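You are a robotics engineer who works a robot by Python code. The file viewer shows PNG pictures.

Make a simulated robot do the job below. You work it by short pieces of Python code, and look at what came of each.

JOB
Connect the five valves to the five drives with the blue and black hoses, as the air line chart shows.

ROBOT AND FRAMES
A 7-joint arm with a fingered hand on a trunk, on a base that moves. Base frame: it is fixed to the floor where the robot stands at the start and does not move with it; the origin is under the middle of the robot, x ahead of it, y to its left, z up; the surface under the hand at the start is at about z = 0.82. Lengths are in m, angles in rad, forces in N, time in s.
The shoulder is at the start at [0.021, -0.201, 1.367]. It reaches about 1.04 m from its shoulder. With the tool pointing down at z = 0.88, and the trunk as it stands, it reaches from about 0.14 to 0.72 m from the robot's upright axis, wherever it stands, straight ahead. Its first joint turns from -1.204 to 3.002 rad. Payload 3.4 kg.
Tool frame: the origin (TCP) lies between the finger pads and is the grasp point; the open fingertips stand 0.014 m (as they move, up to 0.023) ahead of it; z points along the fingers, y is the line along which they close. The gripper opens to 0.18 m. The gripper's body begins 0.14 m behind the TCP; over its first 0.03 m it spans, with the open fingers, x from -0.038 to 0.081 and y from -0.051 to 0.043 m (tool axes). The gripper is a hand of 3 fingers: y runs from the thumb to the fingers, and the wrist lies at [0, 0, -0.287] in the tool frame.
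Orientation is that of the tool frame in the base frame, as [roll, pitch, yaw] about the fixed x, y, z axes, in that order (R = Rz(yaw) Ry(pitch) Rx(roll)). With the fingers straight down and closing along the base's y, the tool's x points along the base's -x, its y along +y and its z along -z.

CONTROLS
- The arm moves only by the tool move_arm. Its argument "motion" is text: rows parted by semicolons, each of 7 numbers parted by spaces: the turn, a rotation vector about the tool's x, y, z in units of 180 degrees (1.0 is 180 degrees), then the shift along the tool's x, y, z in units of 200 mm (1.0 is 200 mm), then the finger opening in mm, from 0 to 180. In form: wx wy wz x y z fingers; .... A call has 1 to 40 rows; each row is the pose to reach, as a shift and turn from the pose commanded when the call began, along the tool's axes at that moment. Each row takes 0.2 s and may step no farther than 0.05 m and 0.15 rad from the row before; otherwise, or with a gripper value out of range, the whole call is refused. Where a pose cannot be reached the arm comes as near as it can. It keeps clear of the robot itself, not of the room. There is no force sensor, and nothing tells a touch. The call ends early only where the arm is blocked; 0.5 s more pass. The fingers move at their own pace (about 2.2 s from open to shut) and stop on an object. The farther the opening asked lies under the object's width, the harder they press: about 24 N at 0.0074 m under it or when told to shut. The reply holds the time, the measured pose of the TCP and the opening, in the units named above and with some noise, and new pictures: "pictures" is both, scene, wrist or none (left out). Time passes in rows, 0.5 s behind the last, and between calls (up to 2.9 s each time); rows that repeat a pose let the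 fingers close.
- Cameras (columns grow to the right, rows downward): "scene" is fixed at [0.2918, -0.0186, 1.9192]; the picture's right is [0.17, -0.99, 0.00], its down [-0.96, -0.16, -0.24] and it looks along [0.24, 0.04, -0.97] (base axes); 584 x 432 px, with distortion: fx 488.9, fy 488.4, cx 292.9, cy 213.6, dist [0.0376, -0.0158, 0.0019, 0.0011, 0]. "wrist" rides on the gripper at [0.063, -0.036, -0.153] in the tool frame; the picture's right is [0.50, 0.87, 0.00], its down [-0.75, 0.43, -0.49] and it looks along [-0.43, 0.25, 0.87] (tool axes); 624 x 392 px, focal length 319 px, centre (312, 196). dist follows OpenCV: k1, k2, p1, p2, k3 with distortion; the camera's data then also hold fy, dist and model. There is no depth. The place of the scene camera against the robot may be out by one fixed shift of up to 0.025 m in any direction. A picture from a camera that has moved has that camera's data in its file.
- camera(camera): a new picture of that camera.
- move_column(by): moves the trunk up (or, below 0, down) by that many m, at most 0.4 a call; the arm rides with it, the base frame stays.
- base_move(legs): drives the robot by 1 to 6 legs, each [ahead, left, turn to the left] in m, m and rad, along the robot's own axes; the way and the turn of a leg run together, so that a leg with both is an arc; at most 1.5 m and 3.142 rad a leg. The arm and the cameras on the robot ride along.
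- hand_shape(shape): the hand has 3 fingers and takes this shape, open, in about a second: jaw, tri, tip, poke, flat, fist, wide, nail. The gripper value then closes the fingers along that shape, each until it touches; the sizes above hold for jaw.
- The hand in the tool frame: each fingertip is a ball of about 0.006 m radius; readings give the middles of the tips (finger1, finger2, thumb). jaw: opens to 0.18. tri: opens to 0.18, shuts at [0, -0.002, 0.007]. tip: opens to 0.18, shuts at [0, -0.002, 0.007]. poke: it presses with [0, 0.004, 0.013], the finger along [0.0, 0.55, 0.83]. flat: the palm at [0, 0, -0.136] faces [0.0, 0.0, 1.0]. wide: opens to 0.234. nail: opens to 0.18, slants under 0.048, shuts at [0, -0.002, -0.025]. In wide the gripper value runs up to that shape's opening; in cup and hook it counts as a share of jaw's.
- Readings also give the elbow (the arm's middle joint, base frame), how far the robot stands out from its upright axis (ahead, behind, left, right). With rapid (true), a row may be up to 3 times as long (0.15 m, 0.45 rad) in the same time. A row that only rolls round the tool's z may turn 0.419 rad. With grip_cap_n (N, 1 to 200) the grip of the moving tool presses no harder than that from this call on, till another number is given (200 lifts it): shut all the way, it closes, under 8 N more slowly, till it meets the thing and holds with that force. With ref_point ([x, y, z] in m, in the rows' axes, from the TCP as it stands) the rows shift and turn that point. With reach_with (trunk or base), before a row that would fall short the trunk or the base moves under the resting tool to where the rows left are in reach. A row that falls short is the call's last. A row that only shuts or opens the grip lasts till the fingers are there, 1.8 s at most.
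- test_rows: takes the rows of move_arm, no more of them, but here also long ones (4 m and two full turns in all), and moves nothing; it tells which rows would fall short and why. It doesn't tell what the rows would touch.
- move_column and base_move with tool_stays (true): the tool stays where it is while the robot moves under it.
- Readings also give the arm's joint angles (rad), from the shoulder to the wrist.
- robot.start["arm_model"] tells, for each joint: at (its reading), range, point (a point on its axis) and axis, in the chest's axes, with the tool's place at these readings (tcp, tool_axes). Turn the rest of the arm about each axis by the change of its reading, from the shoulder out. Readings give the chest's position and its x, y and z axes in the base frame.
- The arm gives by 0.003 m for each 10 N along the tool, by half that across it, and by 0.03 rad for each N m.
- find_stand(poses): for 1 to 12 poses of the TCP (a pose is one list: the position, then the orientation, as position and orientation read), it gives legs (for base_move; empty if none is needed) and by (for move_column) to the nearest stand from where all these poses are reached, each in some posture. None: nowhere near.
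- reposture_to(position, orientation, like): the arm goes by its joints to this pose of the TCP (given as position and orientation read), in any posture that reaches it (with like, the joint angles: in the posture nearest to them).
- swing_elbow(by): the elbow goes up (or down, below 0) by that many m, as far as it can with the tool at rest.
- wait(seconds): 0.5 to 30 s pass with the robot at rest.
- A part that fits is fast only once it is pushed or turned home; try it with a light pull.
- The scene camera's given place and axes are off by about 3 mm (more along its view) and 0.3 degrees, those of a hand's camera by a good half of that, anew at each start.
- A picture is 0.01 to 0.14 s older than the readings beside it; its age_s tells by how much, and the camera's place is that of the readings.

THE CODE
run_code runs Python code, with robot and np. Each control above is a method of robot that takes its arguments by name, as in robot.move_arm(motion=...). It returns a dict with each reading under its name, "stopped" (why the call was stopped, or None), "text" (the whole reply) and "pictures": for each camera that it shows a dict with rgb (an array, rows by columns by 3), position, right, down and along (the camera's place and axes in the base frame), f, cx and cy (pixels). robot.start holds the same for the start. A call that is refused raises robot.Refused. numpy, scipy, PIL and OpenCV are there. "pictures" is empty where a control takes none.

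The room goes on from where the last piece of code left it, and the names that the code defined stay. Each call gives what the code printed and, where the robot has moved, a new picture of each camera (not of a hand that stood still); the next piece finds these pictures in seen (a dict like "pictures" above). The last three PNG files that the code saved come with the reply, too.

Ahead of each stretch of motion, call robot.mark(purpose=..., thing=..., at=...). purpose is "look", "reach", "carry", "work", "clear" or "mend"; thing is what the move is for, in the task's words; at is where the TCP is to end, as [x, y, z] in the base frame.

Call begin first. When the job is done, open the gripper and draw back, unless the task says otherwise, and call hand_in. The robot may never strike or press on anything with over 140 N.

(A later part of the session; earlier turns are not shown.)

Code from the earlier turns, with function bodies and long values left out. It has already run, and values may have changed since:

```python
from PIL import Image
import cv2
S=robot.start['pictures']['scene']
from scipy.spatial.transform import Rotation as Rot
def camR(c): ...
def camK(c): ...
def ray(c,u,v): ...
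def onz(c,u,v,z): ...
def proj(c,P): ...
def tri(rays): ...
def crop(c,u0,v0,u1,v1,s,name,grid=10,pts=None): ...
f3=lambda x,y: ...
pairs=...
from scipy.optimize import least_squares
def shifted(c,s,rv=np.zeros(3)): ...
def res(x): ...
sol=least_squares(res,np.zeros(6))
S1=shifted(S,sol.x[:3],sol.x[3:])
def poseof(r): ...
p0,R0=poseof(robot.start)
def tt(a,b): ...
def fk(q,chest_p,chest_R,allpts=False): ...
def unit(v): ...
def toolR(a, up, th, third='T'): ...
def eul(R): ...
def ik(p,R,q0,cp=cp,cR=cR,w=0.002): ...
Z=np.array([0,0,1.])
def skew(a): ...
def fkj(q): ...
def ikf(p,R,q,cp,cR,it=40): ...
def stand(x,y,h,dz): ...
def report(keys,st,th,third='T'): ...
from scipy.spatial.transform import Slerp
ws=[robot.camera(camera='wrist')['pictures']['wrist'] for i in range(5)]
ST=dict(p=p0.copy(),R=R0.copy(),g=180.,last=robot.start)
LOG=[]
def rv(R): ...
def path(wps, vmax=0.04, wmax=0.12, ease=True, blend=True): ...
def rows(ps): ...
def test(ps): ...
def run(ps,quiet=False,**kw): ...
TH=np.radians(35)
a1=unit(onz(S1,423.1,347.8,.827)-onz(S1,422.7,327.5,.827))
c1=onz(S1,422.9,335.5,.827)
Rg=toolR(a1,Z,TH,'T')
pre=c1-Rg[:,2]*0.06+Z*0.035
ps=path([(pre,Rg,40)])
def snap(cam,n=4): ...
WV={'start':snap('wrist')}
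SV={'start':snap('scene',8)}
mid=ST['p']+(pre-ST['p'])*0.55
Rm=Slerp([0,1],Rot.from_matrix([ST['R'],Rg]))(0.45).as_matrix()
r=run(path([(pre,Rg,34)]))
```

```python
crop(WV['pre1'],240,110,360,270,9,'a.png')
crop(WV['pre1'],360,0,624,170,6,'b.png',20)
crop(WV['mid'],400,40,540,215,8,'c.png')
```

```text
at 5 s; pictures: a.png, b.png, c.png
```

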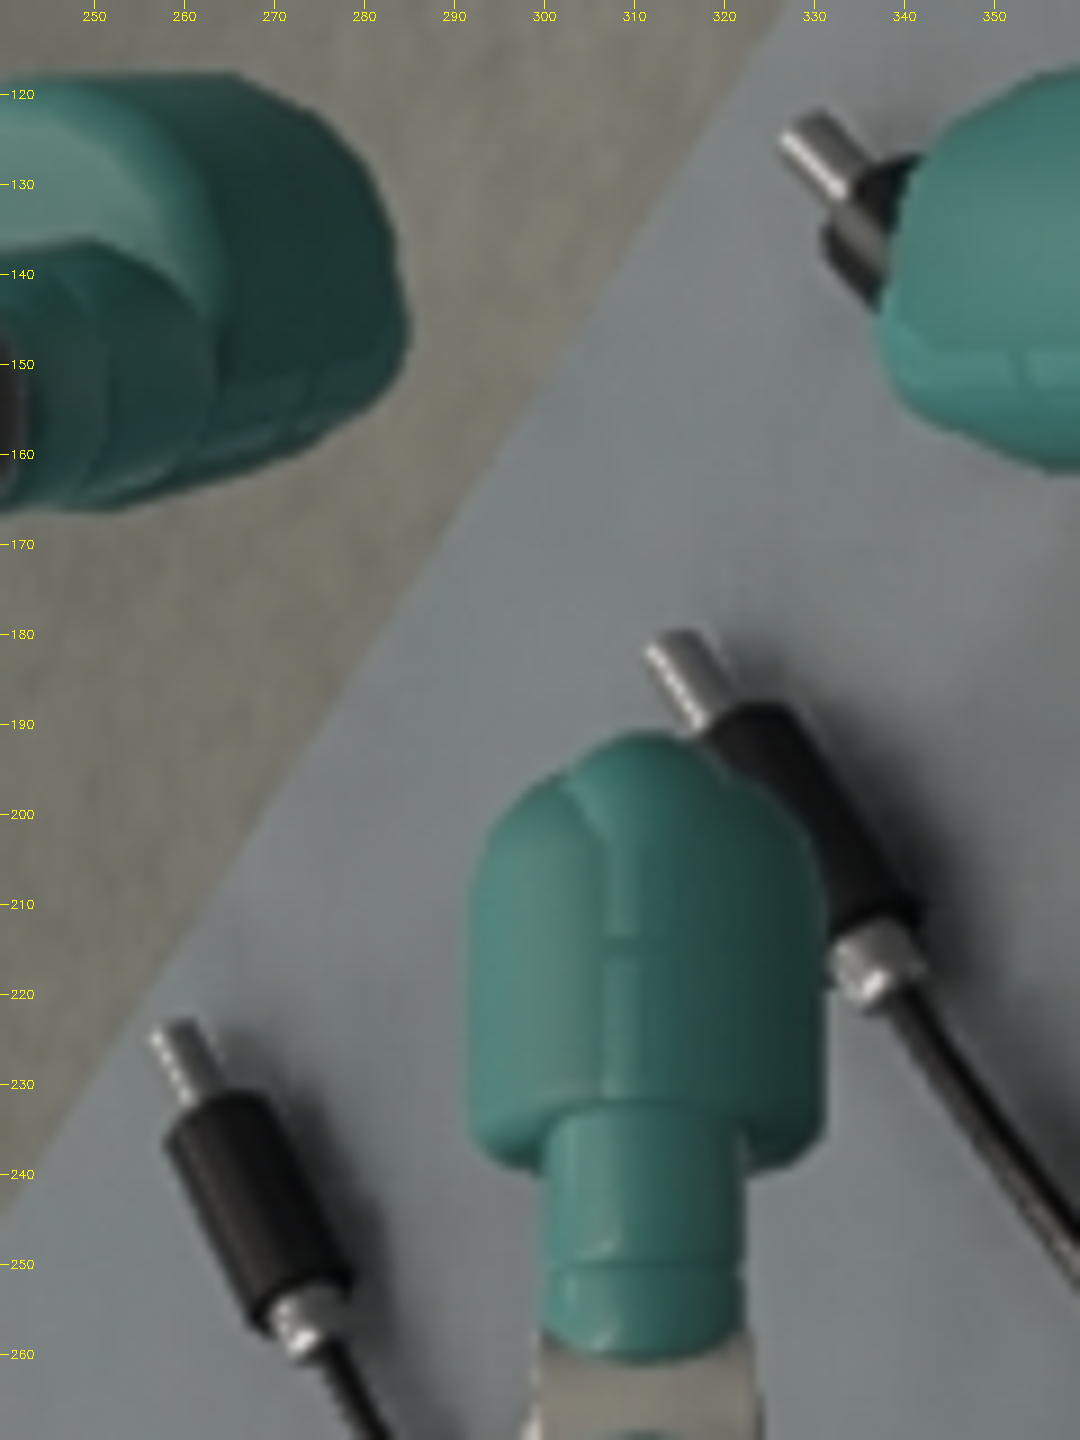

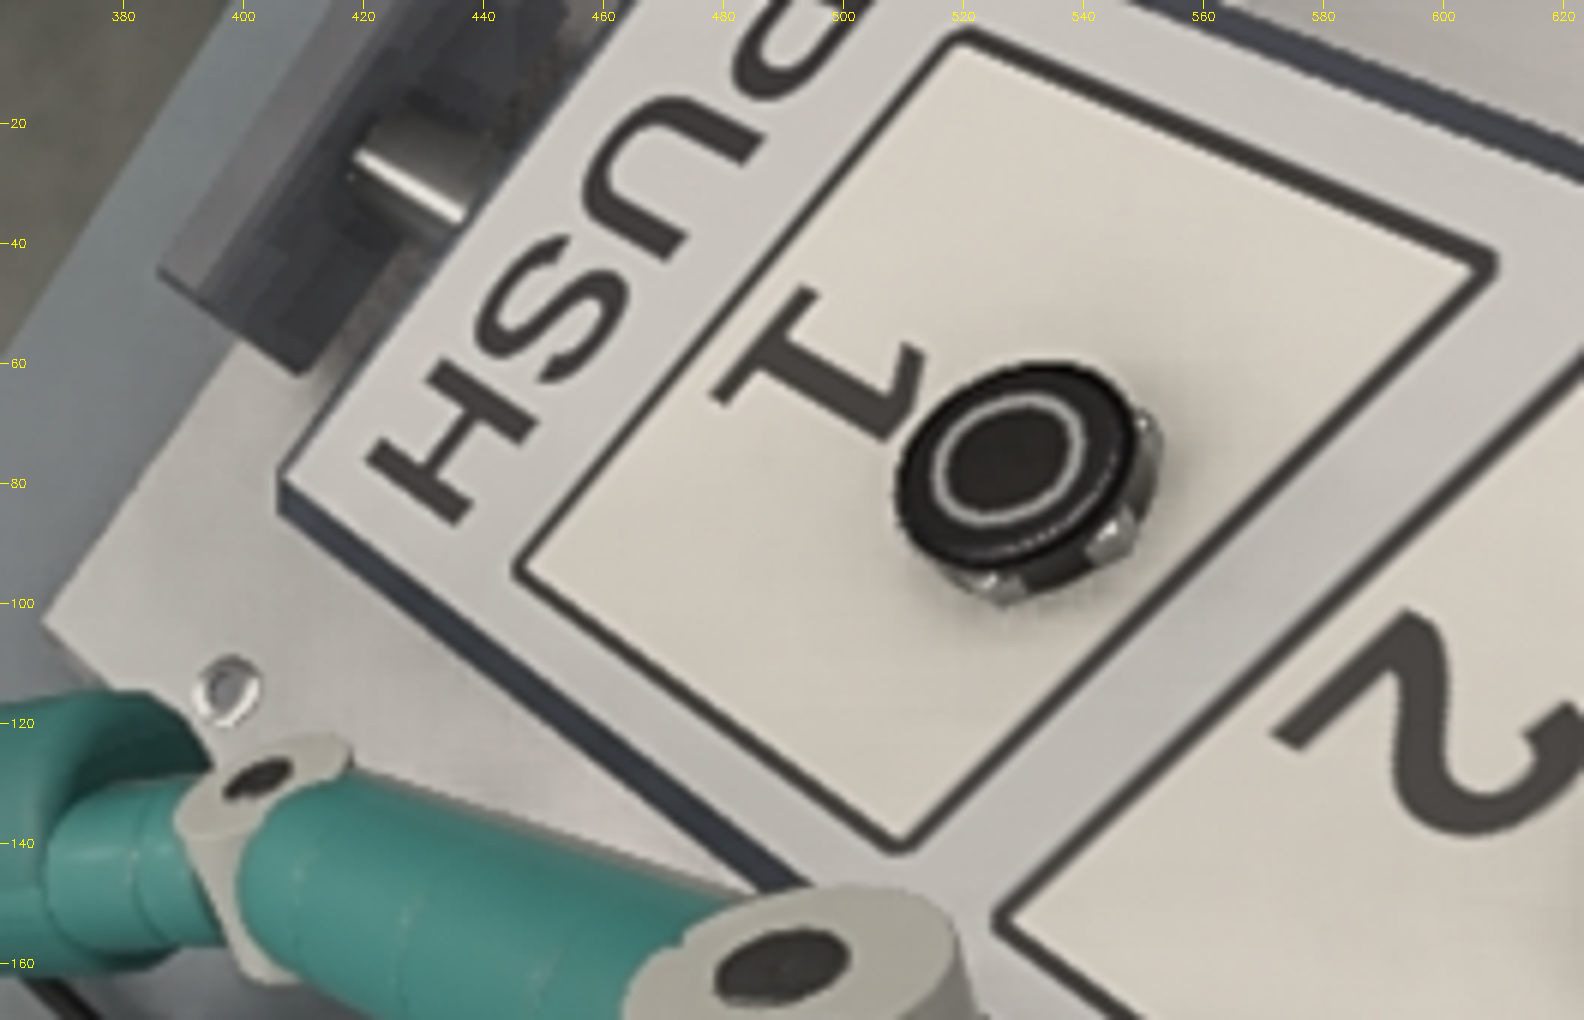

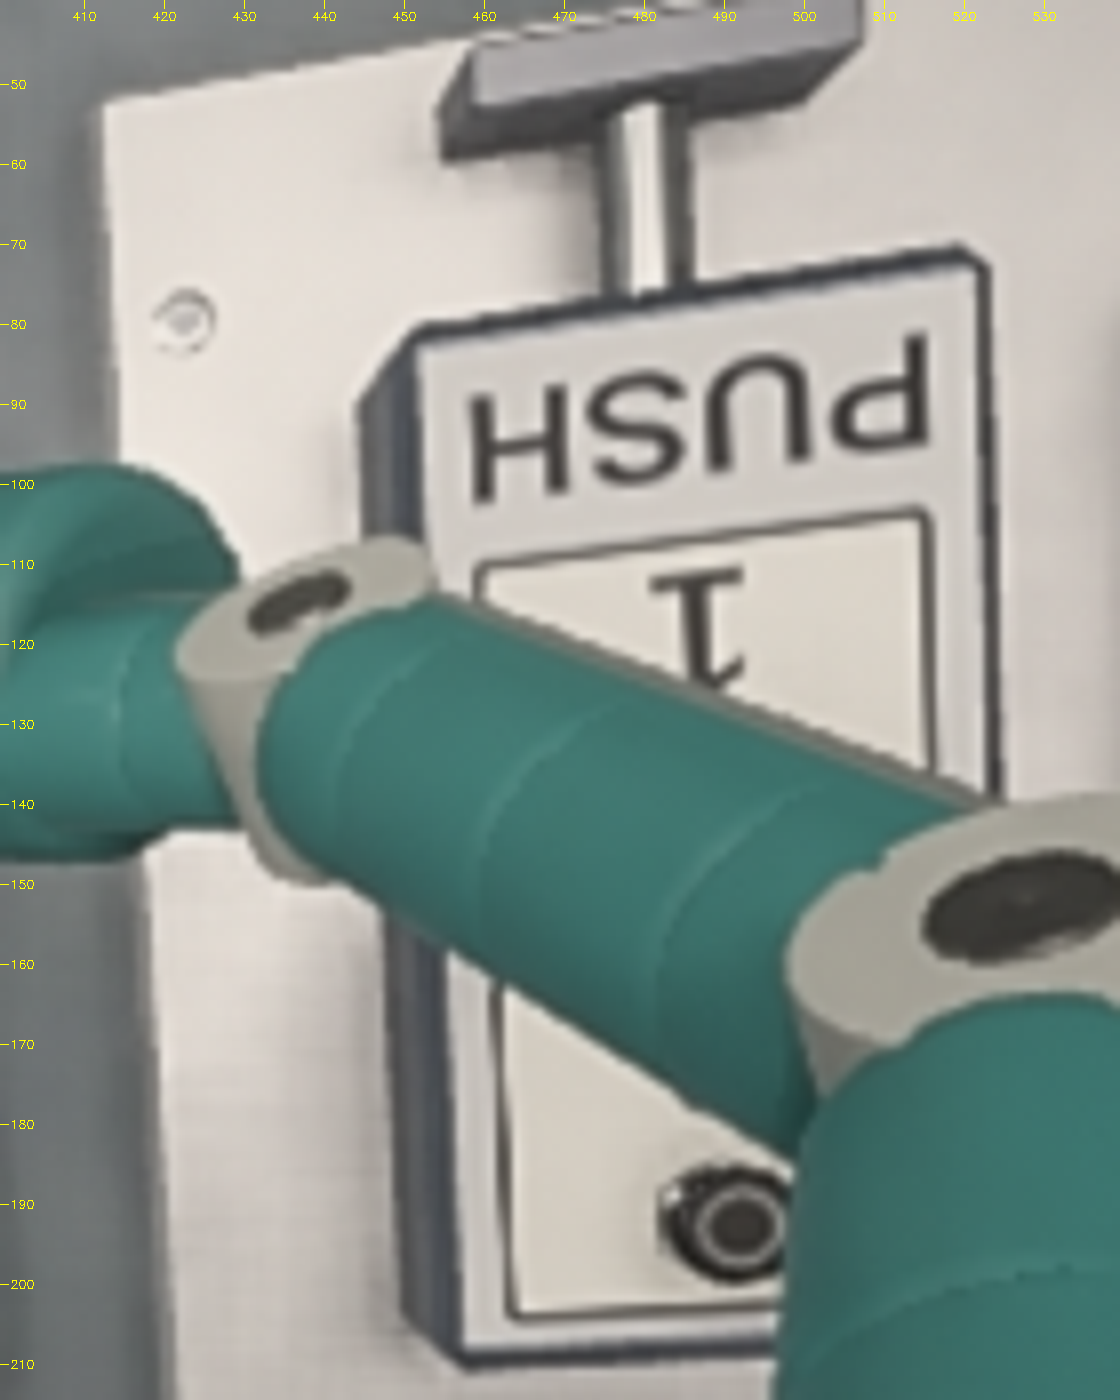

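```python
def cc(u0,v0,s): return lambda x,y:(u0+x/s-.5,v0+y/s-.5)
A=cc(360,0,6);B=cc(240,110,9);C=cc(400,40,8);D=cc(255,30,10);E=cc(560,100,12);F=cc(340,0,5);SB=cc(400,270,10)
OBS={'pre1':dict(PUSH1=A(1008,459),P1NR=A(517,570),P1NL=A(963,33),P1FL=A(1493,260),P1FR=A(900,851),P2NR=A(997,918),screw2=A(227,690),plateNR=A(42,620),wNR=A(283,478),
  k1t=B(803,130),k2t=B(671,645),k2r=B(878,975),k4t=B(173,1032),k4r=B(305,1333)),
 'mid':dict(P1NR=C(479,567),P1NL=C(926,512),screw2=C(184,321),plateNR=C(104,106),PUSH2=C(741,1226),P2FR=C(513,1317),wNR=C(417,345),k1t=D(1230,76),k1r=D(1277,500),k2t=D(840,368),k2r=D(853,778),k4t=D(120,258),k4r=D(147,645),
  LIFT1=E(666,320),LIFT2=E(662,1035),L1FR=E(199,527),L2NR=E(199,638),L2FR=E(203,1190),screw=f3(1318,1125),Y5A=f3(1843,1024)),
 'start':dict(PUSH1=F(532,408),P1NR=F(520,262),P1NL=F(653,340),P1FL=F(560,474),P1FR=F(432,405),P2NR=F(412,432),P2FR=F(333,553),screw2=F(478,59),PUSH2=F(425,568),LIFT1=F(787,553),LIFT2=F(675,695),L2NR=F(667,570),L2FR=F(580,686),L1FR=F(688,545),screw=f3(975,598),Y5A=F(411,1042))}
SOBS={k:f3(*v[0]) for k,v in pairs.items() if k in('PUSH1','PUSH2','LIFT1','LIFT2','screw','screw2','Y5A')}
SOBS.update(k1t=SB(236,785),k2t=SB(443,700),k4t=SB(837,868),k1r=SB(232,573),k2r=SB(455,493),k4r=SB(842,653),plateNR=SB(85,667))
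for k in ('k5','k4','k3','k2','corner'): OBS['start'][k]=f3(*pairs[k][1]);SOBS[k]=f3(*pairs[k][0])
# nominal hand camera in the tool frame
cps=[];cRs=[]
for c in WV.values():
    p,R=c['tool'];cps.append(R.T@(c['position']-p));cRs.append(camR(c)@R);print(cps[-1],cRs[-1].ravel())
def wcam(c,x,d=np.zeros(6)):
    # x: mount correction in camera axes, d: pose correction in base axes
    Rc=camR(c);Rn=Rot.from_rotvec(x[3:6]).as_matrix()@Rc@Rot.from_rotvec(d[3:]).as_matrix().T
    o=dict(c);tp=c['tool'][0];o['position']=tp+Rot.from_rotvec(d[3:]).apply(c['position']+Rc.T@x[:3]-tp)+d[:3];o['right'],o['down'],o['along']=Rn
    return o
def BA(OBS,SOBS,extra=None):
    names=sorted({k for o in OBS.values() for k in o if sum(k in oo for oo in list(OBS.values())+[SOBS])>=2});vs=list(OBS)
    X0=[]
    for k in names:
        rs=[ray(WV[v],*OBS[v][k]) for v in vs if k in OBS[v]]+([ray(S1,*SOBS[k])] if k in SOBS else []);X0.append(tri(rs)[0])
    nv=len(vs)
    def f(x,pr=False):
        X=dict(zip(names,x[12+6*nv:].reshape(-1,3)));r=[x[:3]/.002,x[3:6]/.003,x[6:9]/.02,x[9:12]/.005]
        for i,v in enumerate(vs):
            d=x[12+6*i:18+6*i];c=wcam(WV[v],x[:6],d);ks=[k for k in OBS[v] if k in X]
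            e=proj(c,[X[k] for k in ks]).reshape(-1,2)-np.array([OBS[v][k] for k in ks]);r+=[e.ravel()/.4,d[:3]/.0005,d[3:]/.001]
            if pr: print(v,'d',d*1e3,'rms',np.sqrt((e**2).mean()).round(2),{k:np.round(ee,1).tolist() for k,ee in zip(ks,e) if np.abs(ee).max()>.7})
        c=shifted(S,x[6:9],x[9:12]);ks=[k for k in SOBS if k in X];e=proj(c,[X[k] for k in ks])-np.array([SOBS[k] for k in ks]);r.append(e.ravel()/.4)
        if pr: print('scene rms',np.sqrt((e**2).mean()).round(2),{k:np.round(ee,1).tolist() for k,ee in zip(ks,e) if np.abs(ee).max()>.7})
        if extra: r.append(extra(X))
        return np.concatenate(r)
    s=least_squares(f,np.r_[np.zeros(6),sol.x,np.zeros(6*nv),np.ravel(X0)],x_scale=.001,loss='soft_l1');f(s.x,True)
    return s.x,dict(zip(names,s.x[12+6*nv:].reshape(-1,3)))
xb,X=BA(OBS,SOBS);print(xb[:12]*1e3)
for k,v in X.items(): print(k,v)
```

```text
[ 0.0639 -0.0353 -0.1528] [ 0.5008  0.8656  0.0009 -0.7526  0.4358 -0.4936 -0.4277  0.2465  0.8696]
[ 0.0627 -0.0365 -0.1525] [ 0.4987  0.8667  0.0002 -0.7548  0.4344 -0.4915 -0.426   0.245   0.8709]
[ 0.0631 -0.0361 -0.1538] [ 0.5     0.866  -0.0004 -0.7548  0.4355 -0.4906 -0.4247  0.2456  0.8714]
pre1 d [-0.0174 -0.209   0.1955 -0.1566 -0.0759  0.2648] rms 0.19 {}
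mid d [-0.0241  1.1174 -0.3455  0.1469 -0.0328  0.1524] rms 0.2 {}
start d [ 0.0351 -0.3154  0.1105 -0.1981 -0.0029 -0.2093] rms 0.2 {}
scene rms 0.15 {}
[  0.3634   0.1523  -0.345    4.1082   1.5717   0.7858  11.9547   5.2523 -10.1741   6.2653   1.3983  -7.8615]
L1FR [ 0.4394 -0.1199  0.8655]
L2FR [ 0.4861 -0.1142  0.8599]
L2NR [ 0.4472 -0.1169  0.86  ]
LIFT1 [ 0.427  -0.0953  0.8672]
LIFT2 [ 0.4742 -0.0919  0.8668]
P1FL [ 0.4422 -0.1606  0.8584]
P1FR [ 0.4464 -0.2057  0.8617]
P1NL [ 0.4035 -0.1635  0.8587]
P1NR [ 0.4068 -0.2083  0.8597]
P2FR [ 0.4918 -0.2025  0.8604]
P2NR [ 0.4542 -0.205   0.8609]
PUSH1 [ 0.4333 -0.1839  0.8674]
PUSH2 [ 0.4806 -0.1806  0.8666]
Y5A [ 0.603  -0.0875  0.8759]
corner [ 0.9656 -0.5096  0.8218]
k1r [ 0.3667 -0.278   0.827 ]
k1t [ 0.3234 -0.2829  0.8247]
k2 [ 0.8306 -0.3122  0.8257]
k2r [ 0.3914 -0.3227  0.8276]
k2t [ 0.3484 -0.3248  0.8242]
k3 [ 0.8758 -0.3466  0.8228]
k4 [ 0.8101 -0.3712  0.8247]
k4r [ 0.3716 -0.4044  0.8291]
k4t [ 0.3283 -0.4078  0.8252]
k5 [ 0.9133 -0.4358  0.8243]
plateNR [ 0.343  -0.2483  0.8267]
screw [ 0.6916 -0.216   0.8255]
screw2 [ 0.3708 -0.2382  0.8272]
wNR [ 0.3817 -0.2154  0.859 ]
at 5 s; pictures: none, as the robot has not moved
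```

```python
XM=xb[:6].copy();S1=shifted(S,xb[6:9],xb[9:12])
ws=[robot.camera(camera='wrist')['pictures']['wrist'] for i in range(3)]
for w in ws: print(w['position'],w['along'])
print(WV['pre1']['position'])
a1=X['k1t']-X['k1r'];a1[2]=0;a1=unit(a1)
tip1=(X['k1t']+X['k1r'])/2+a1*0.022;tip1[2]=0.826
Rg=toolR(a1,Z,TH,'T')
def grasp_tcp(tip,a,R,g,s=0.029,h=0.8265):
    pv=tip-a*s;pv[2]=h;r=0.006+g/2000
    return pv-R@np.array([0,r/2,0.007])
pg=grasp_tcp(tip1,a1,Rg,24)-np.array([.0003,.001,0]);print(pg)
r=run(path([(pg+Z*.015-a1*.008,Rg,24),(pg,Rg,24)],vmax=.025))
WV['g1']=snap('wrist');SV['g1']=snap('scene')
crop(WV['g1'],220,90,420,270,7,'a.png')
crop(SV['g1'],390,270,480,360,10,'b.png')
```

```text
[ 0.4966 -0.2011  1.0138] [-0.5195 -0.4889 -0.7008]
[ 0.4966 -0.2011  1.0138] [-0.5195 -0.4889 -0.7008]
[ 0.4966 -0.2011  1.0138] [-0.5195 -0.4889 -0.7008]
[ 0.4966 -0.2011  1.0138]
[ 0.3523 -0.2806  0.8379]
t 7.0 pos [ 0.3552 -0.2803  0.8395] err mm [2.9 0.3 1.6] rot [ 0.0036 -0.005  -0.008 ] w 0.0235 q [ 1.21  0.58 -1.9   1.28  1.96 -1.77  0.58] 
tips [[13.0, 7.1, 5.7], [-16.1, 9.1, 7.7], [0.6, -18.8, 7.0]] chest [0.0044, -0.008, 1.3732]
at 7 s; pictures: scene, wrist, a.png, b.png
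```

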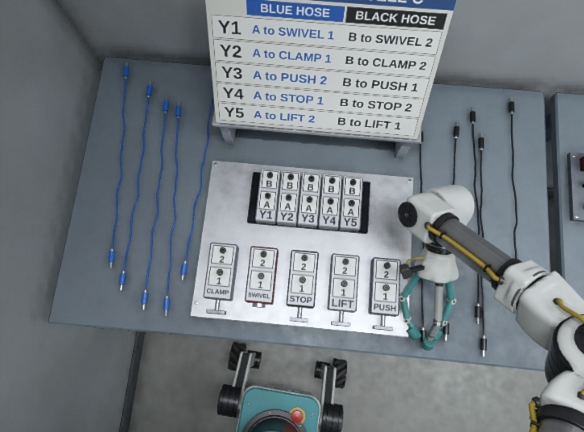

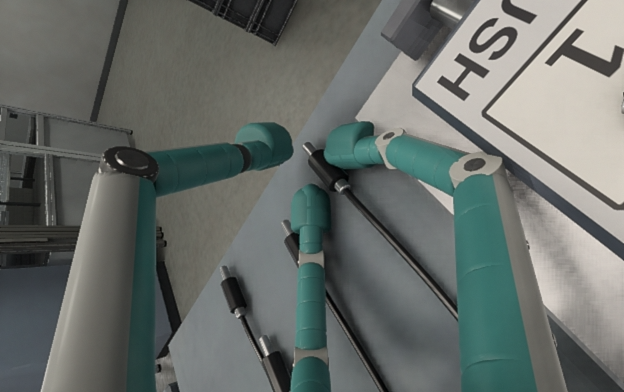

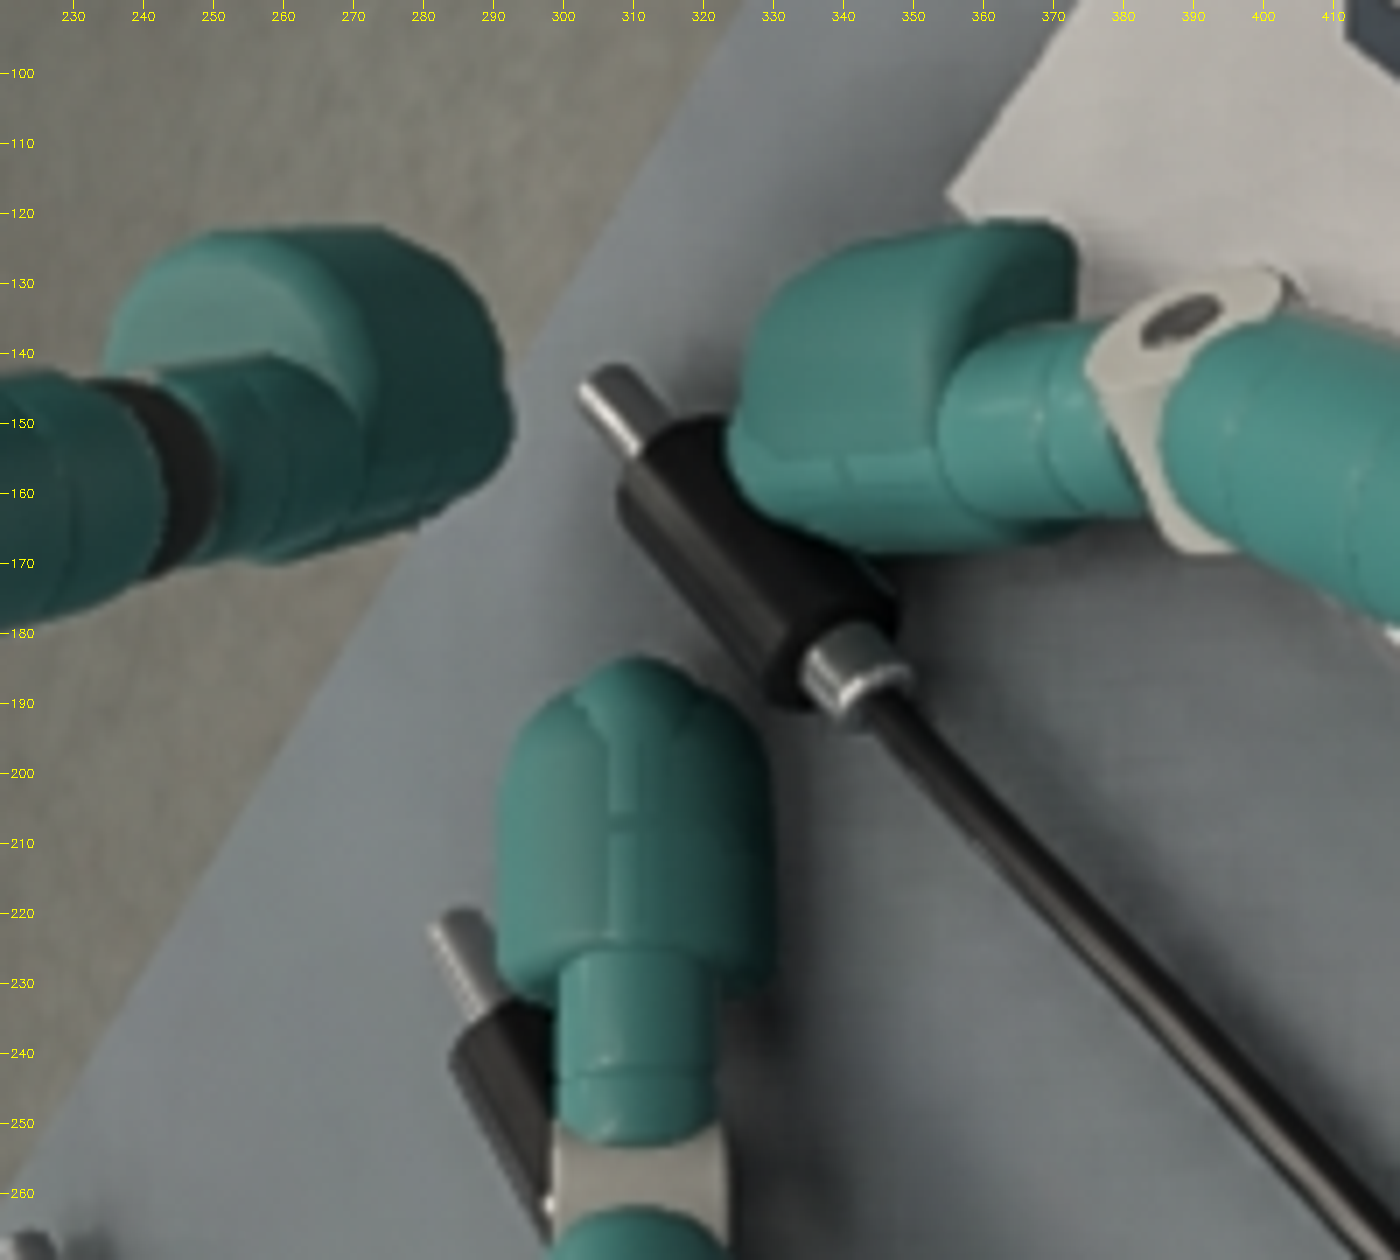

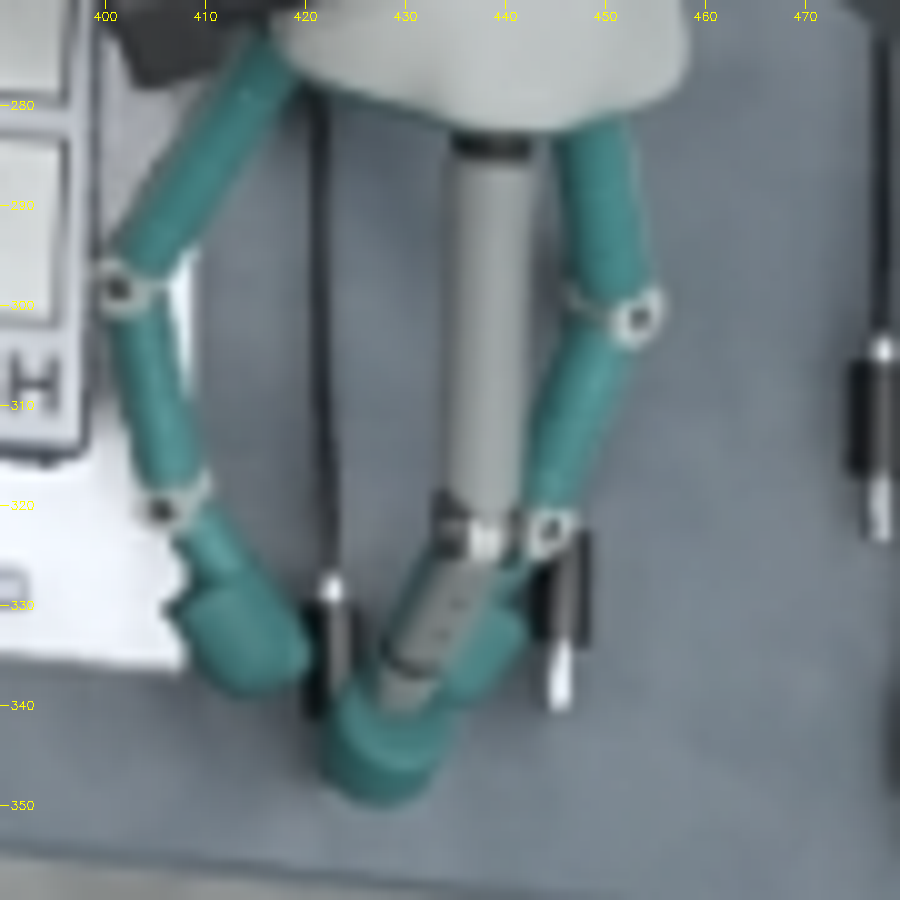

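```python
def toolcam(x=None):
    x=XM if x is None else x
    p=np.array([.063,-.03637,-.153]);al=unit([-np.sin(.5145)*np.cos(np.pi/6),np.sin(.5145)*.5,np.cos(.5145)]);ri=np.array([.5,np.sqrt(3)/2,0]);Rc=np.array([ri,np.cross(al,ri),al])
    Rn=Rot.from_rotvec(x[3:6]).as_matrix()@Rc
    return dict(position=p+Rc.T@x[:3],right=Rn[0],down=Rn[1],along=Rn[2],f=318.7,cx=312.,cy=196.)
TC=toolcam();print(camR(toolcam(np.zeros(6))))
def onplane(uv,az,off):
    o,r=ray(TC,*uv);n=np.array([-np.sin(az),np.cos(az),0]);t=(off-o@n)/(r@n);P=o+t*r
    return np.round([P@np.array([np.cos(az),np.sin(az),0]),P[2]],4)
az=np.radians(30)
print('pre1 r=23: j3',onplane(A(258,779),az,-.0075),'j2',onplane(A(782,967),az,-.009))
print('mid r=41: j3',onplane(C(299,603),az,-.0075),'j2',onplane(C(1030,905),az,-.009))
print('open: j3',onplane(F(905,398),az,-.0075),'j2',onplane(F(1133,737),az,-.009))
p,R=poseof(ST['last']);T=p+np.array(ST['last']['fingertips'])@R.T;print(T)
c=wcam(WV['g1'],XM);G=cc(220,90,7)
print(onz(c,*G(605,386),.826),onz(c,*G(868,688),.826),'plate',onz(c,*G(946,192),.8265))
print(proj(TC,np.array(ST['last']['fingertips'])))
print(proj(TC,WV['pre1']['tips']))
```

```text
[[ 0.5     0.866   0.    ]
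 [-0.7539  0.4353 -0.4921]
 [-0.4262  0.246   0.8705]]
pre1 r=23: j3 [ 0.0484 -0.023 ] j2 [ 0.061  -0.0736]
mid r=41: j3 [ 0.0623 -0.0261] j2 [ 0.0689 -0.0775]
open: j3 [ 0.0917 -0.032 ] j2 [ 0.0752 -0.0817]
[[ 0.3533 -0.2674  0.8305]
 [ 0.3559 -0.2964  0.8276]
 [ 0.3387 -0.2815  0.8508]]
[ 0.3249 -0.2836  0.826 ] [ 0.3656 -0.2792  0.826 ] plate [ 0.3423 -0.2495  0.8265]
[[335.5066 154.2488]
 [311.5798 195.0227]
 [281.9755 149.4305]]
[[349.1382 145.6589]
 [312.2444 202.714 ]
 [274.5975 146.8822]]
at 7 s; pictures: none, as the robot has not moved
```

```python
TH=np.radians(40)
Rg=toolR(a1,Z,TH,'T')
pg=grasp_tcp(tip1,a1,Rg,16,s=0.029,h=0.8262)-np.array([.0005,.001,0]);print(pg)
r=run([((pg+ST['p'])/2+Z*.0007,Slerp([0,1],Rot.from_matrix([ST['R'],Rg]))(.5).as_matrix(),22),(pg,Rg,18),(pg,Rg,7),(pg,Rg,7)])
WV['g1c']=snap('wrist')
p,R=poseof(r);print(p+np.array(r['fingertips'])@R.T)
crop(WV['g1c'],240,100,400,250,8,'a.png')
```

```text
[ 0.3524 -0.2806  0.8361]
t 9.1 pos [ 0.3531 -0.2797  0.8383] err mm [0.7 0.9 2.2] rot [-0.0021  0.0007 -0.001 ] w 0.0092 q [ 1.24  0.64 -1.93  1.4   1.92 -1.68  0.63] 
tips [[8.3, 0.7, 6.3], [-8.7, -2.1, 5.9], [-0.7, -3.4, 3.2]] chest [0.0051, -0.006, 1.3721]
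[[ 0.3478 -0.272   0.8337]
 [ 0.3482 -0.289   0.8361]
 [ 0.3486 -0.2809  0.8389]]
at 9 s; pictures: scene, wrist, a.png
```

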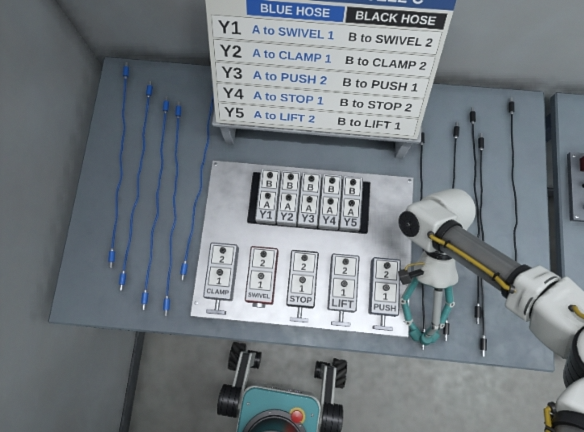

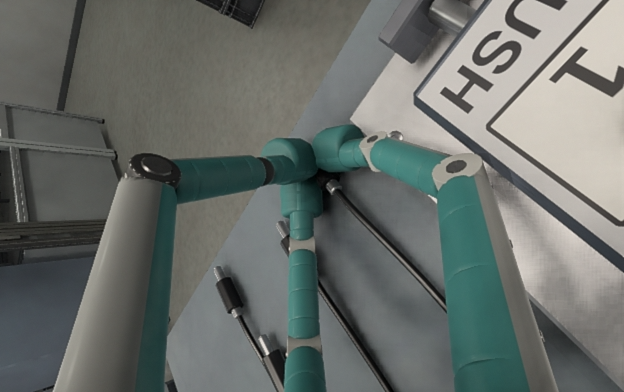

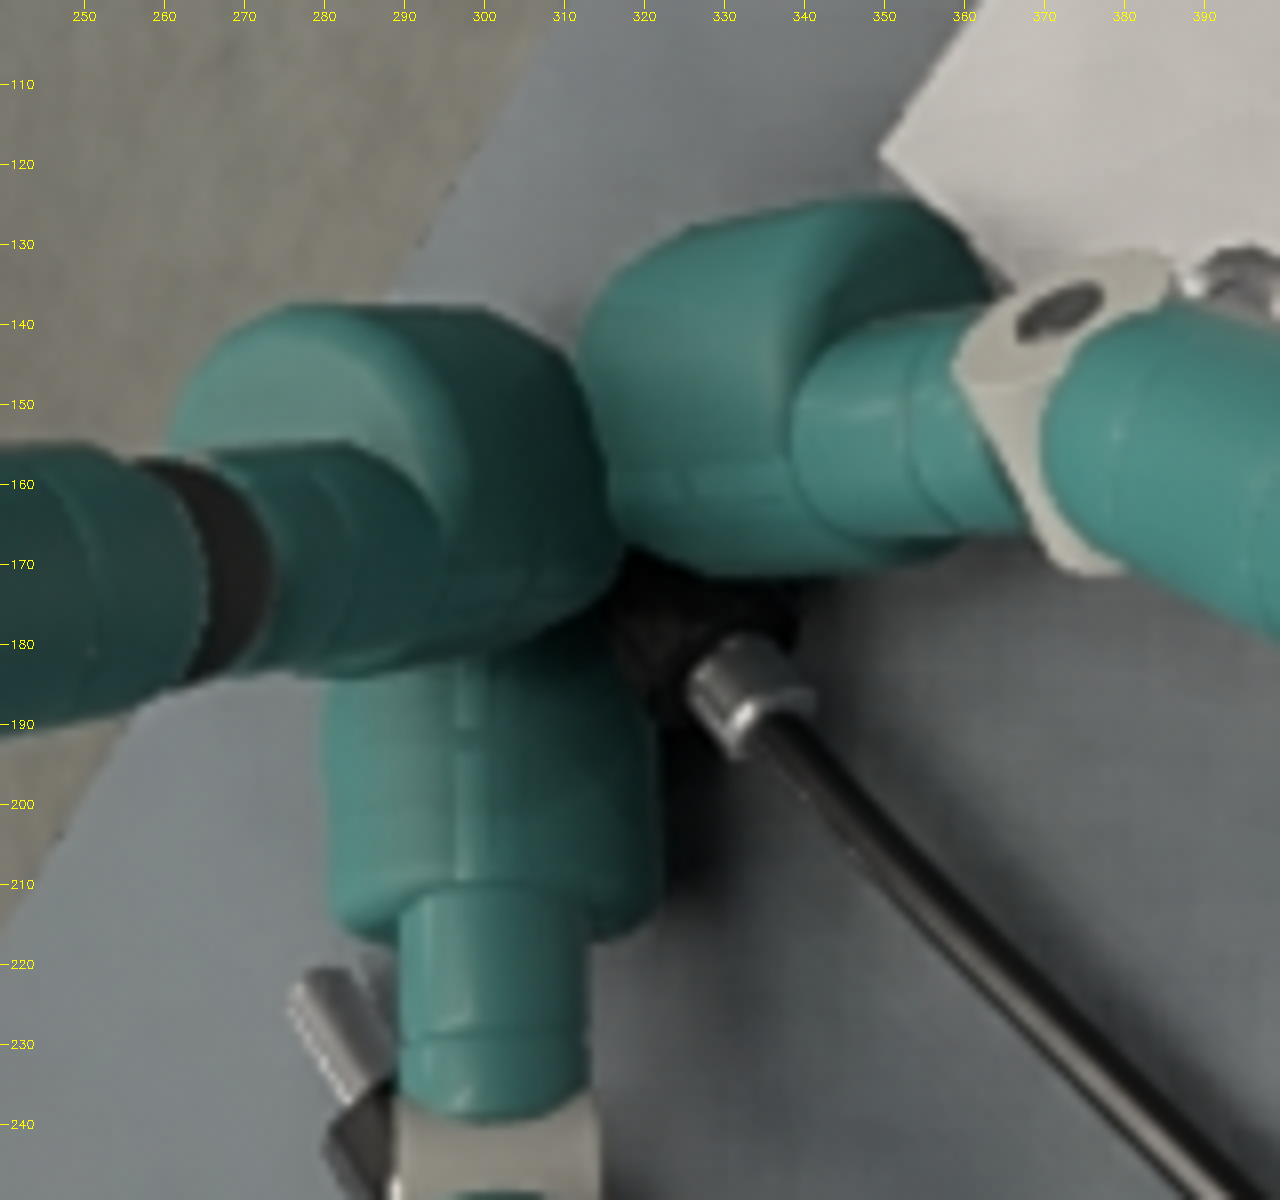

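```python
SV['g1c']=snap('scene')
c=wcam(WV['g1c'],XM);H=cc(240,100,8)
for z in (.826,.830,.834): print(z,onz(c,*H(762,722),z))
print('plate',onz(c,*H(880,152),.8265))
print(proj(c,[[.3656,-.2792,.826],[.3249,-.2836,.826]]))
S1c=S1
print(proj(S1,X['k1t']))
a=np.hstack([crop(SV[k],400,300,460,360,12,None) for k in('start','g1c')]);Image.fromarray(a).save('b.png')
im=WV['g1c']['f32'];crop(np.clip((im/255)**.55*300,0,255).astype(np.uint8),290,140,370,220,12,'a.png',pts=proj(TC,WV['g1c']['tips']))
print(r['text'])
```

```text
0.826 [ 0.3632 -0.2811  0.826 ]
0.83 [ 0.3654 -0.2789  0.83  ]
0.834 [ 0.3676 -0.2767  0.834 ]
plate [ 0.3423 -0.249   0.8265]
[[339.1997 190.5509]
 [298.702  145.9706]]
[423.1196 348.1788]
clock: 9.1
position: [0.3531, -0.2797, 0.8383]
orientation: [-2.268, 0.002, 1.683]
width: 0.0092
shape: jaw
fingertips: [[0.0083, 0.0007, 0.0063], [-0.0087, -0.0021, 0.0059], [-0.0007, -0.0034, 0.0032]]
joint angles: [1.244, 0.635, -1.932, 1.405, 1.923, -1.681, 0.63]
elbow: [0.3253, -0.4072, 1.2587]
joints allow a turn about the tool's z of: [2.618, -3.665]
trunk travel left (down, up): [-0.479, 0.064]
robot x, y, heading: [0.0003, -0.0004, -0.001]
stands out: [0.634, 0.256, 0.238, 0.494]
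chest position: [0.0051, -0.006, 1.3721]
chest axes: [[1.0, 0.0, -0.0052], [0.0, 1.0, 0.0041], [0.0052, -0.0041, 1.0]]
at 9 s; pictures: b.png, a.png
```

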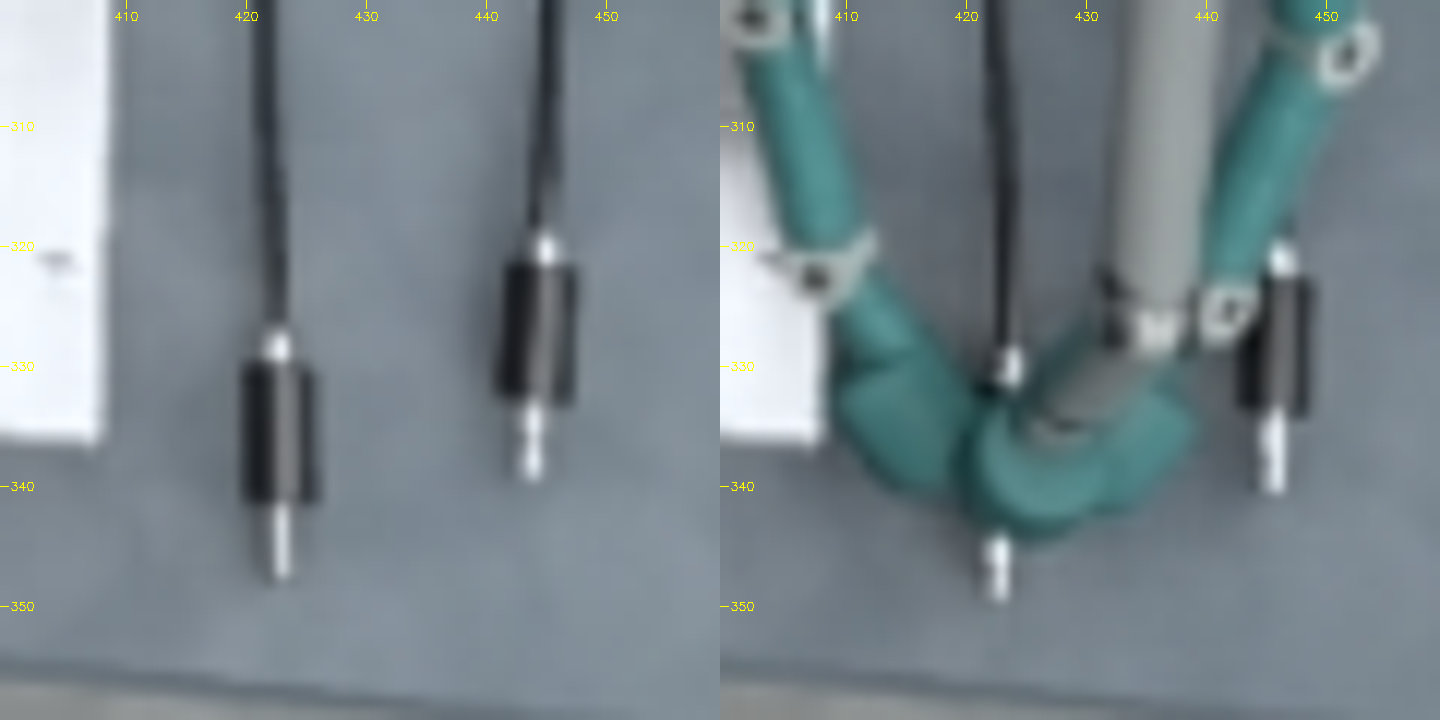

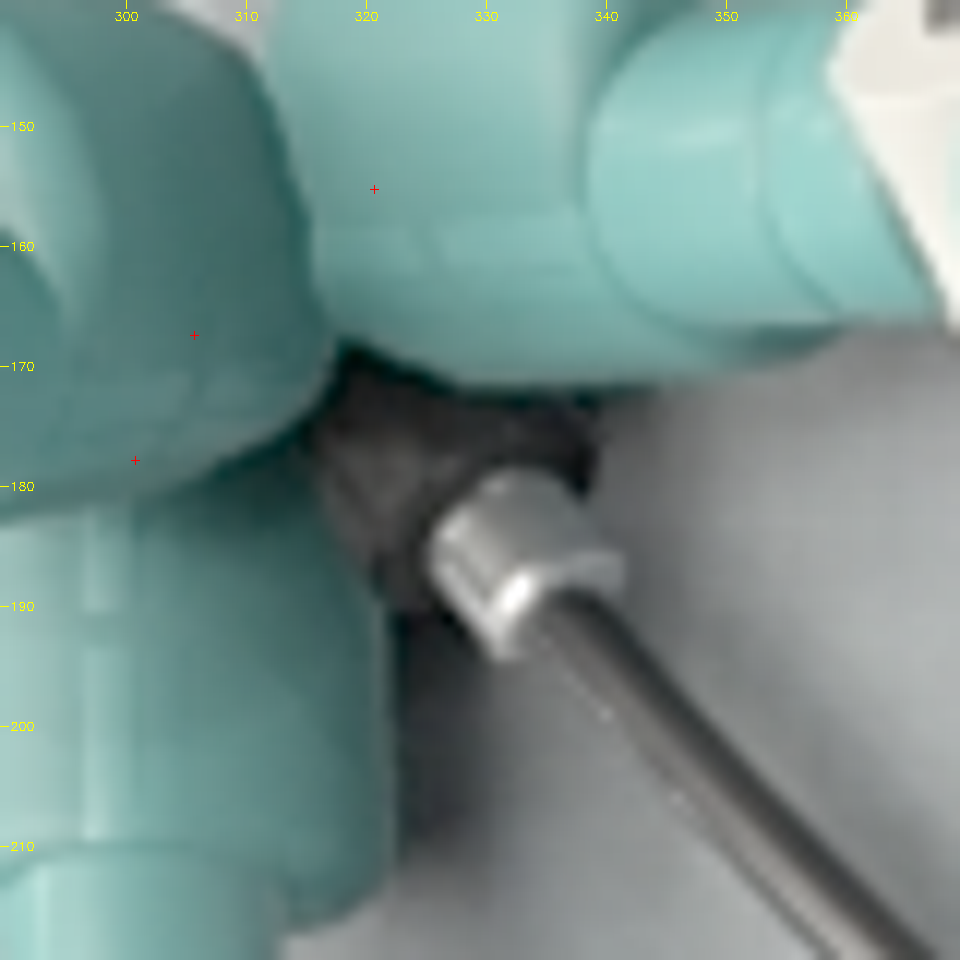

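```python
robot.mark(purpose='mend',thing='near plug of the first black hose',at=[float(x) for x in pg])
pg2=pg+a1*0.002+np.array([0,-.001,0])
r=run([(pg2+Z*.0005,Rg,23)],grip_cap_n=5)
WV['g1d']=snap('wrist')
p,R=poseof(r);print(p+np.array(r['fingertips'])@R.T)
crop(WV['g1d'],240,100,400,250,8,'a.png')
```

```text
t 9.9 pos [ 0.3505 -0.283   0.8383] err mm [ 0.1 -1.2  1.7] rot [-0.0021  0.0007 -0.002 ] w 0.0229 q [ 1.24  0.64 -1.93  1.42  1.92 -1.68  0.63] 
tips [[13.3, 7.0, 5.8], [-16.4, 8.7, 7.4], [0.5, -18.0, 5.9]] chest [0.0049, -0.0064, 1.3721]
[[ 0.3491 -0.2698  0.8292]
 [ 0.3522 -0.2993  0.8269]
 [ 0.3345 -0.2843  0.8483]]
at 10 s; pictures: scene, wrist, a.png
```

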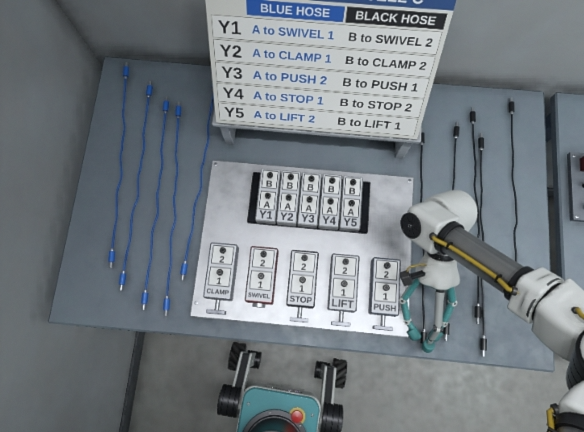

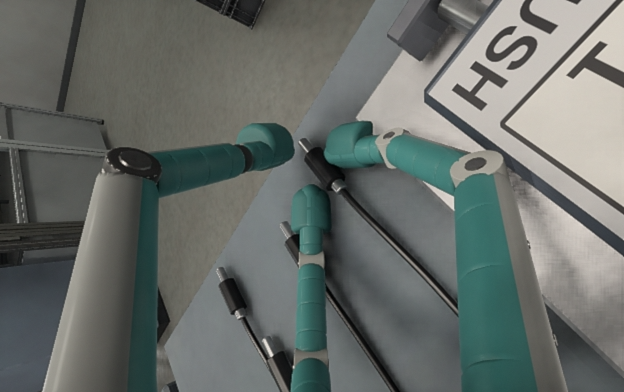

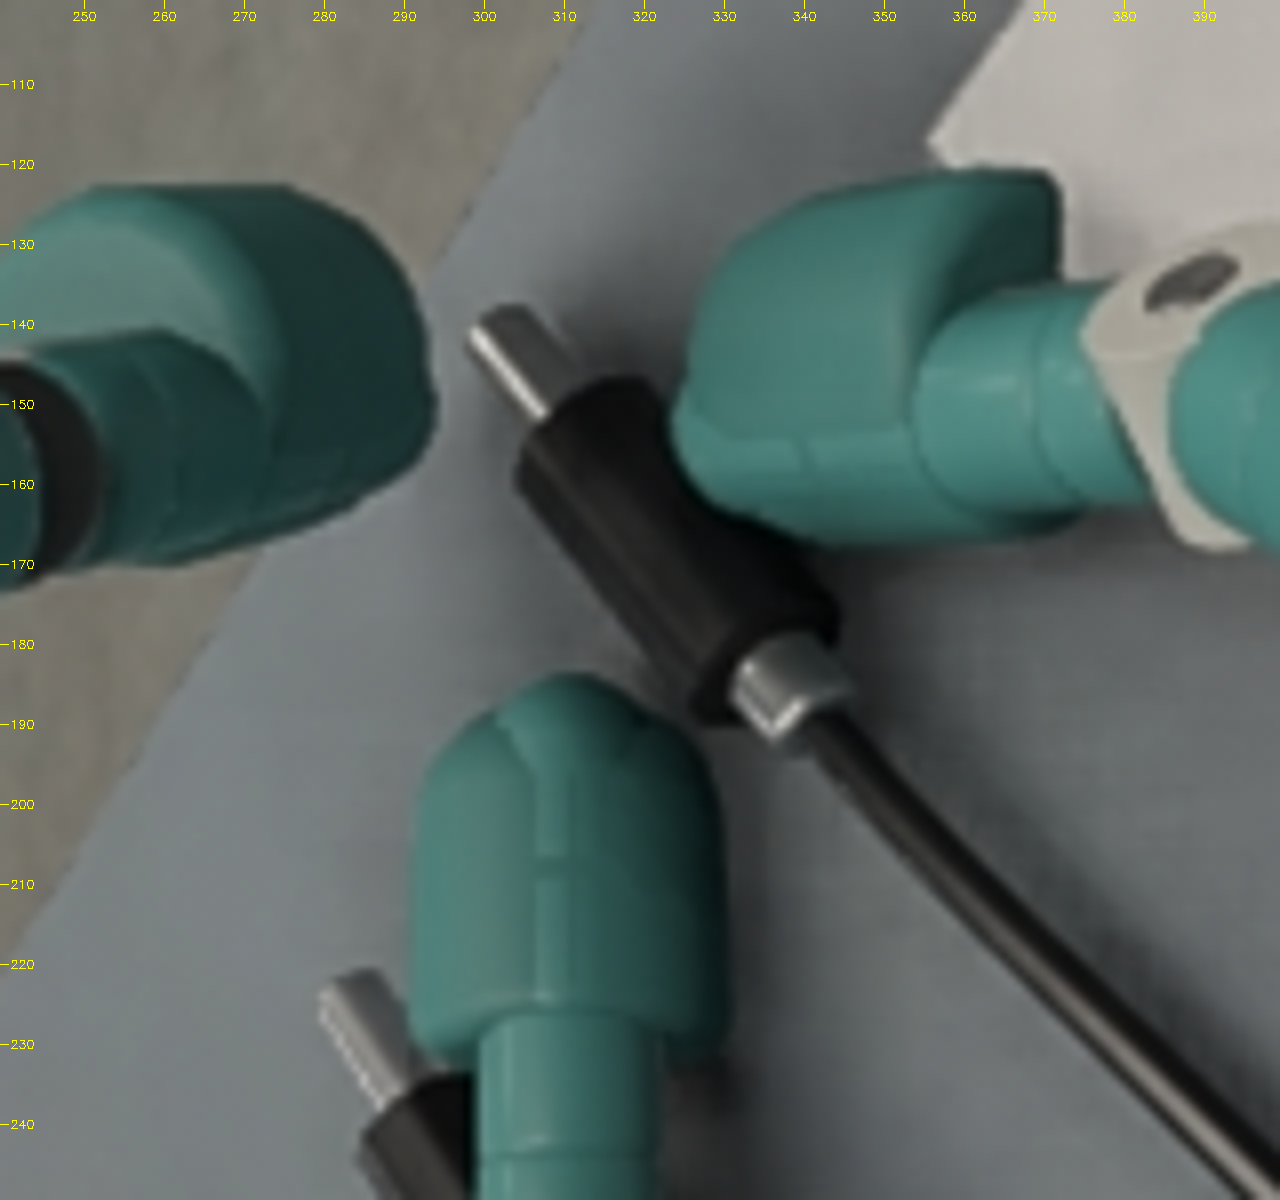

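```python
from scipy.ndimage import map_coordinates, gaussian_filter
from scipy.spatial import ConvexHull
def fproj(c,P):
    Q=(np.atleast_2d(P)-c['position'])@camR(c).T;x=Q[:,0]/Q[:,2];y=Q[:,1]/Q[:,2]
    if 'dist' in c:
        k1,k2,p1,p2,k3=c['dist'];r2=x*x+y*y;g=1+k1*r2+k2*r2**2+k3*r2**3
        x,y=x*g+2*p1*x*y+p2*(r2+2*x*x),y*g+p1*(r2+2*y*y)+2*p2*x*y
    return np.c_[c['f']*x+c['cx'],c.get('fy',c['f'])*y+c['cy']]
DIM=dict(lp=.014,lb=.024,lf=.006,rp=.003,rb=.0062,rf=.0037)
def cyls(d): return [(0,d['lp'],d['rp']),(d['lp'],d['lp']+d['lb'],d['rb']),(d['lp']+d['lb'],d['lp']+d['lb']+d['lf'],d['rf'])]
def cylmask(c,tip,a,s0,s1,r,ss,box):
    e1=unit(np.cross(a,[.3,.2,.9]));e2=np.cross(a,e1);t=np.linspace(0,2*np.pi,32,endpoint=False)
    ring=r*(np.outer(np.cos(t),e1)+np.outer(np.sin(t),e2));uv=fproj(c,np.r_[tip-a*s0+ring,tip-a*s1+ring])
    return uv[ConvexHull(uv).vertices]
def drawplug(a_img,c,tip,a,u0,v0,s,d=None,col=(255,255,0)):
    for s0,s1,r in cyls(d or DIM):
        h=cylmask(c,tip,a,s0,s1,r,1,None);cv2.polylines(a_img,[np.round(((h-[u0,v0])+.5)*s).astype(np.int32)],True,col,1)
    return a_img
def sdist(h,pts):
    # signed distance (negative inside) to a convex polygon
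    e=np.roll(h,-1,0)-h;L=np.linalg.norm(e,axis=1);k=L>1e-6;e=e[k]/L[k,None];n=np.c_[e[:,1],-e[:,0]]
    return (pts@n.T-(h[k]*n).sum(1)).max(1)
def teal(im):
    r,g,b=im[...,0],im[...,1],im[...,2]
    return (g-r>0.16*g+3)&(g>b*0.93)
def plugres(c,tip,a,d,box,sig=.6,kind='black'):
    u0,v0,u1,v1=box;im=c['f32'][v0:v1,u0:u1];vv,uu=np.mgrid[v0:v1,u0:u1];pts=np.c_[uu.ravel(),vv.ravel()].astype(float)
    ms=[1/(1+np.exp(np.clip(sdist(cylmask(c,tip,a,*cy,1,None),pts)/(sig*.55),-30,30))) for cy in cyls(d)]
    back=(c['position']-(tip-a*.026))@a<0
    if back: body=ms[1]*(1-ms[2]);met=np.maximum(ms[2],ms[0]*(1-ms[1]))
    else: body=ms[1]*(1-ms[0]);met=np.maximum(ms[0],ms[2]*(1-ms[1]))
    return body.reshape(vv.shape),met.reshape(vv.shape),im
def bodyness(im,kind):
    if kind=='black': return im.mean(2)
    return im[...,2]-im[...,0]
def boxof(c,tip,a,m=8):
    uv=fproj(c,np.array([tip,tip-a*.044]));r=c['f']*.007/np.linalg.norm(tip-c['position'])+m
    H_,W_=c['rgb'].shape[:2]
    return int(max(0,uv[:,0].min()-r)),int(max(0,uv[:,1].min()-r)),int(min(W_,uv[:,0].max()+r)),int(min(H_,uv[:,1].max()+r))
def showplug(cs,tip,a,name,d=None,size=480,gam=.7):
    out=[]
    for c in cs:
        b=boxof(c,tip,a);w=max(b[2]-b[0],b[3]-b[1]);u0=(b[0]+b[2]-w)//2;v0=(b[1]+b[3]-w)//2;s=max(2,size//w)
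        im=crop(np.clip((c['f32']/255)**gam*275,0,255).astype(np.uint8),u0,v0,u0+w,v0+w,s,None);im=drawplug(im,c,tip,a,u0,v0,s,d)
        o=np.zeros((size,size,3),np.uint8);o[:min(size,im.shape[0]),:min(size,im.shape[1])]=im[:size,:size];out.append(o)
    n=min(3,len(out))
    while len(out)%n: out.append(np.zeros_like(out[0]))
    Image.fromarray(np.vstack([np.hstack(out[i:i+n]) for i in range(0,len(out),n)])).save(name)
def Wc(k): return wcam(WV[k],XM)
def Sc(k): 
    c=dict(S1);c['rgb']=SV[k]['rgb'];c['f32']=SV[k]['f32'];return c
a4=X['k4t']-X['k4r'];a4[2]=0;a4=unit(a4);t4=(X['k4t']+X['k4r'])/2+a4*.022;t4[2]=.826
showplug([Wc(k) for k in('mid','pre1','g1','g1c','g1d')]+[Sc('start')],t4,a4,'a.png',size=560)
showplug([Wc(k) for k in('mid','pre1','g1')],tip1,a1,'b.png',size=560)
```

```text
at 10 s; pictures: a.png, b.png
```

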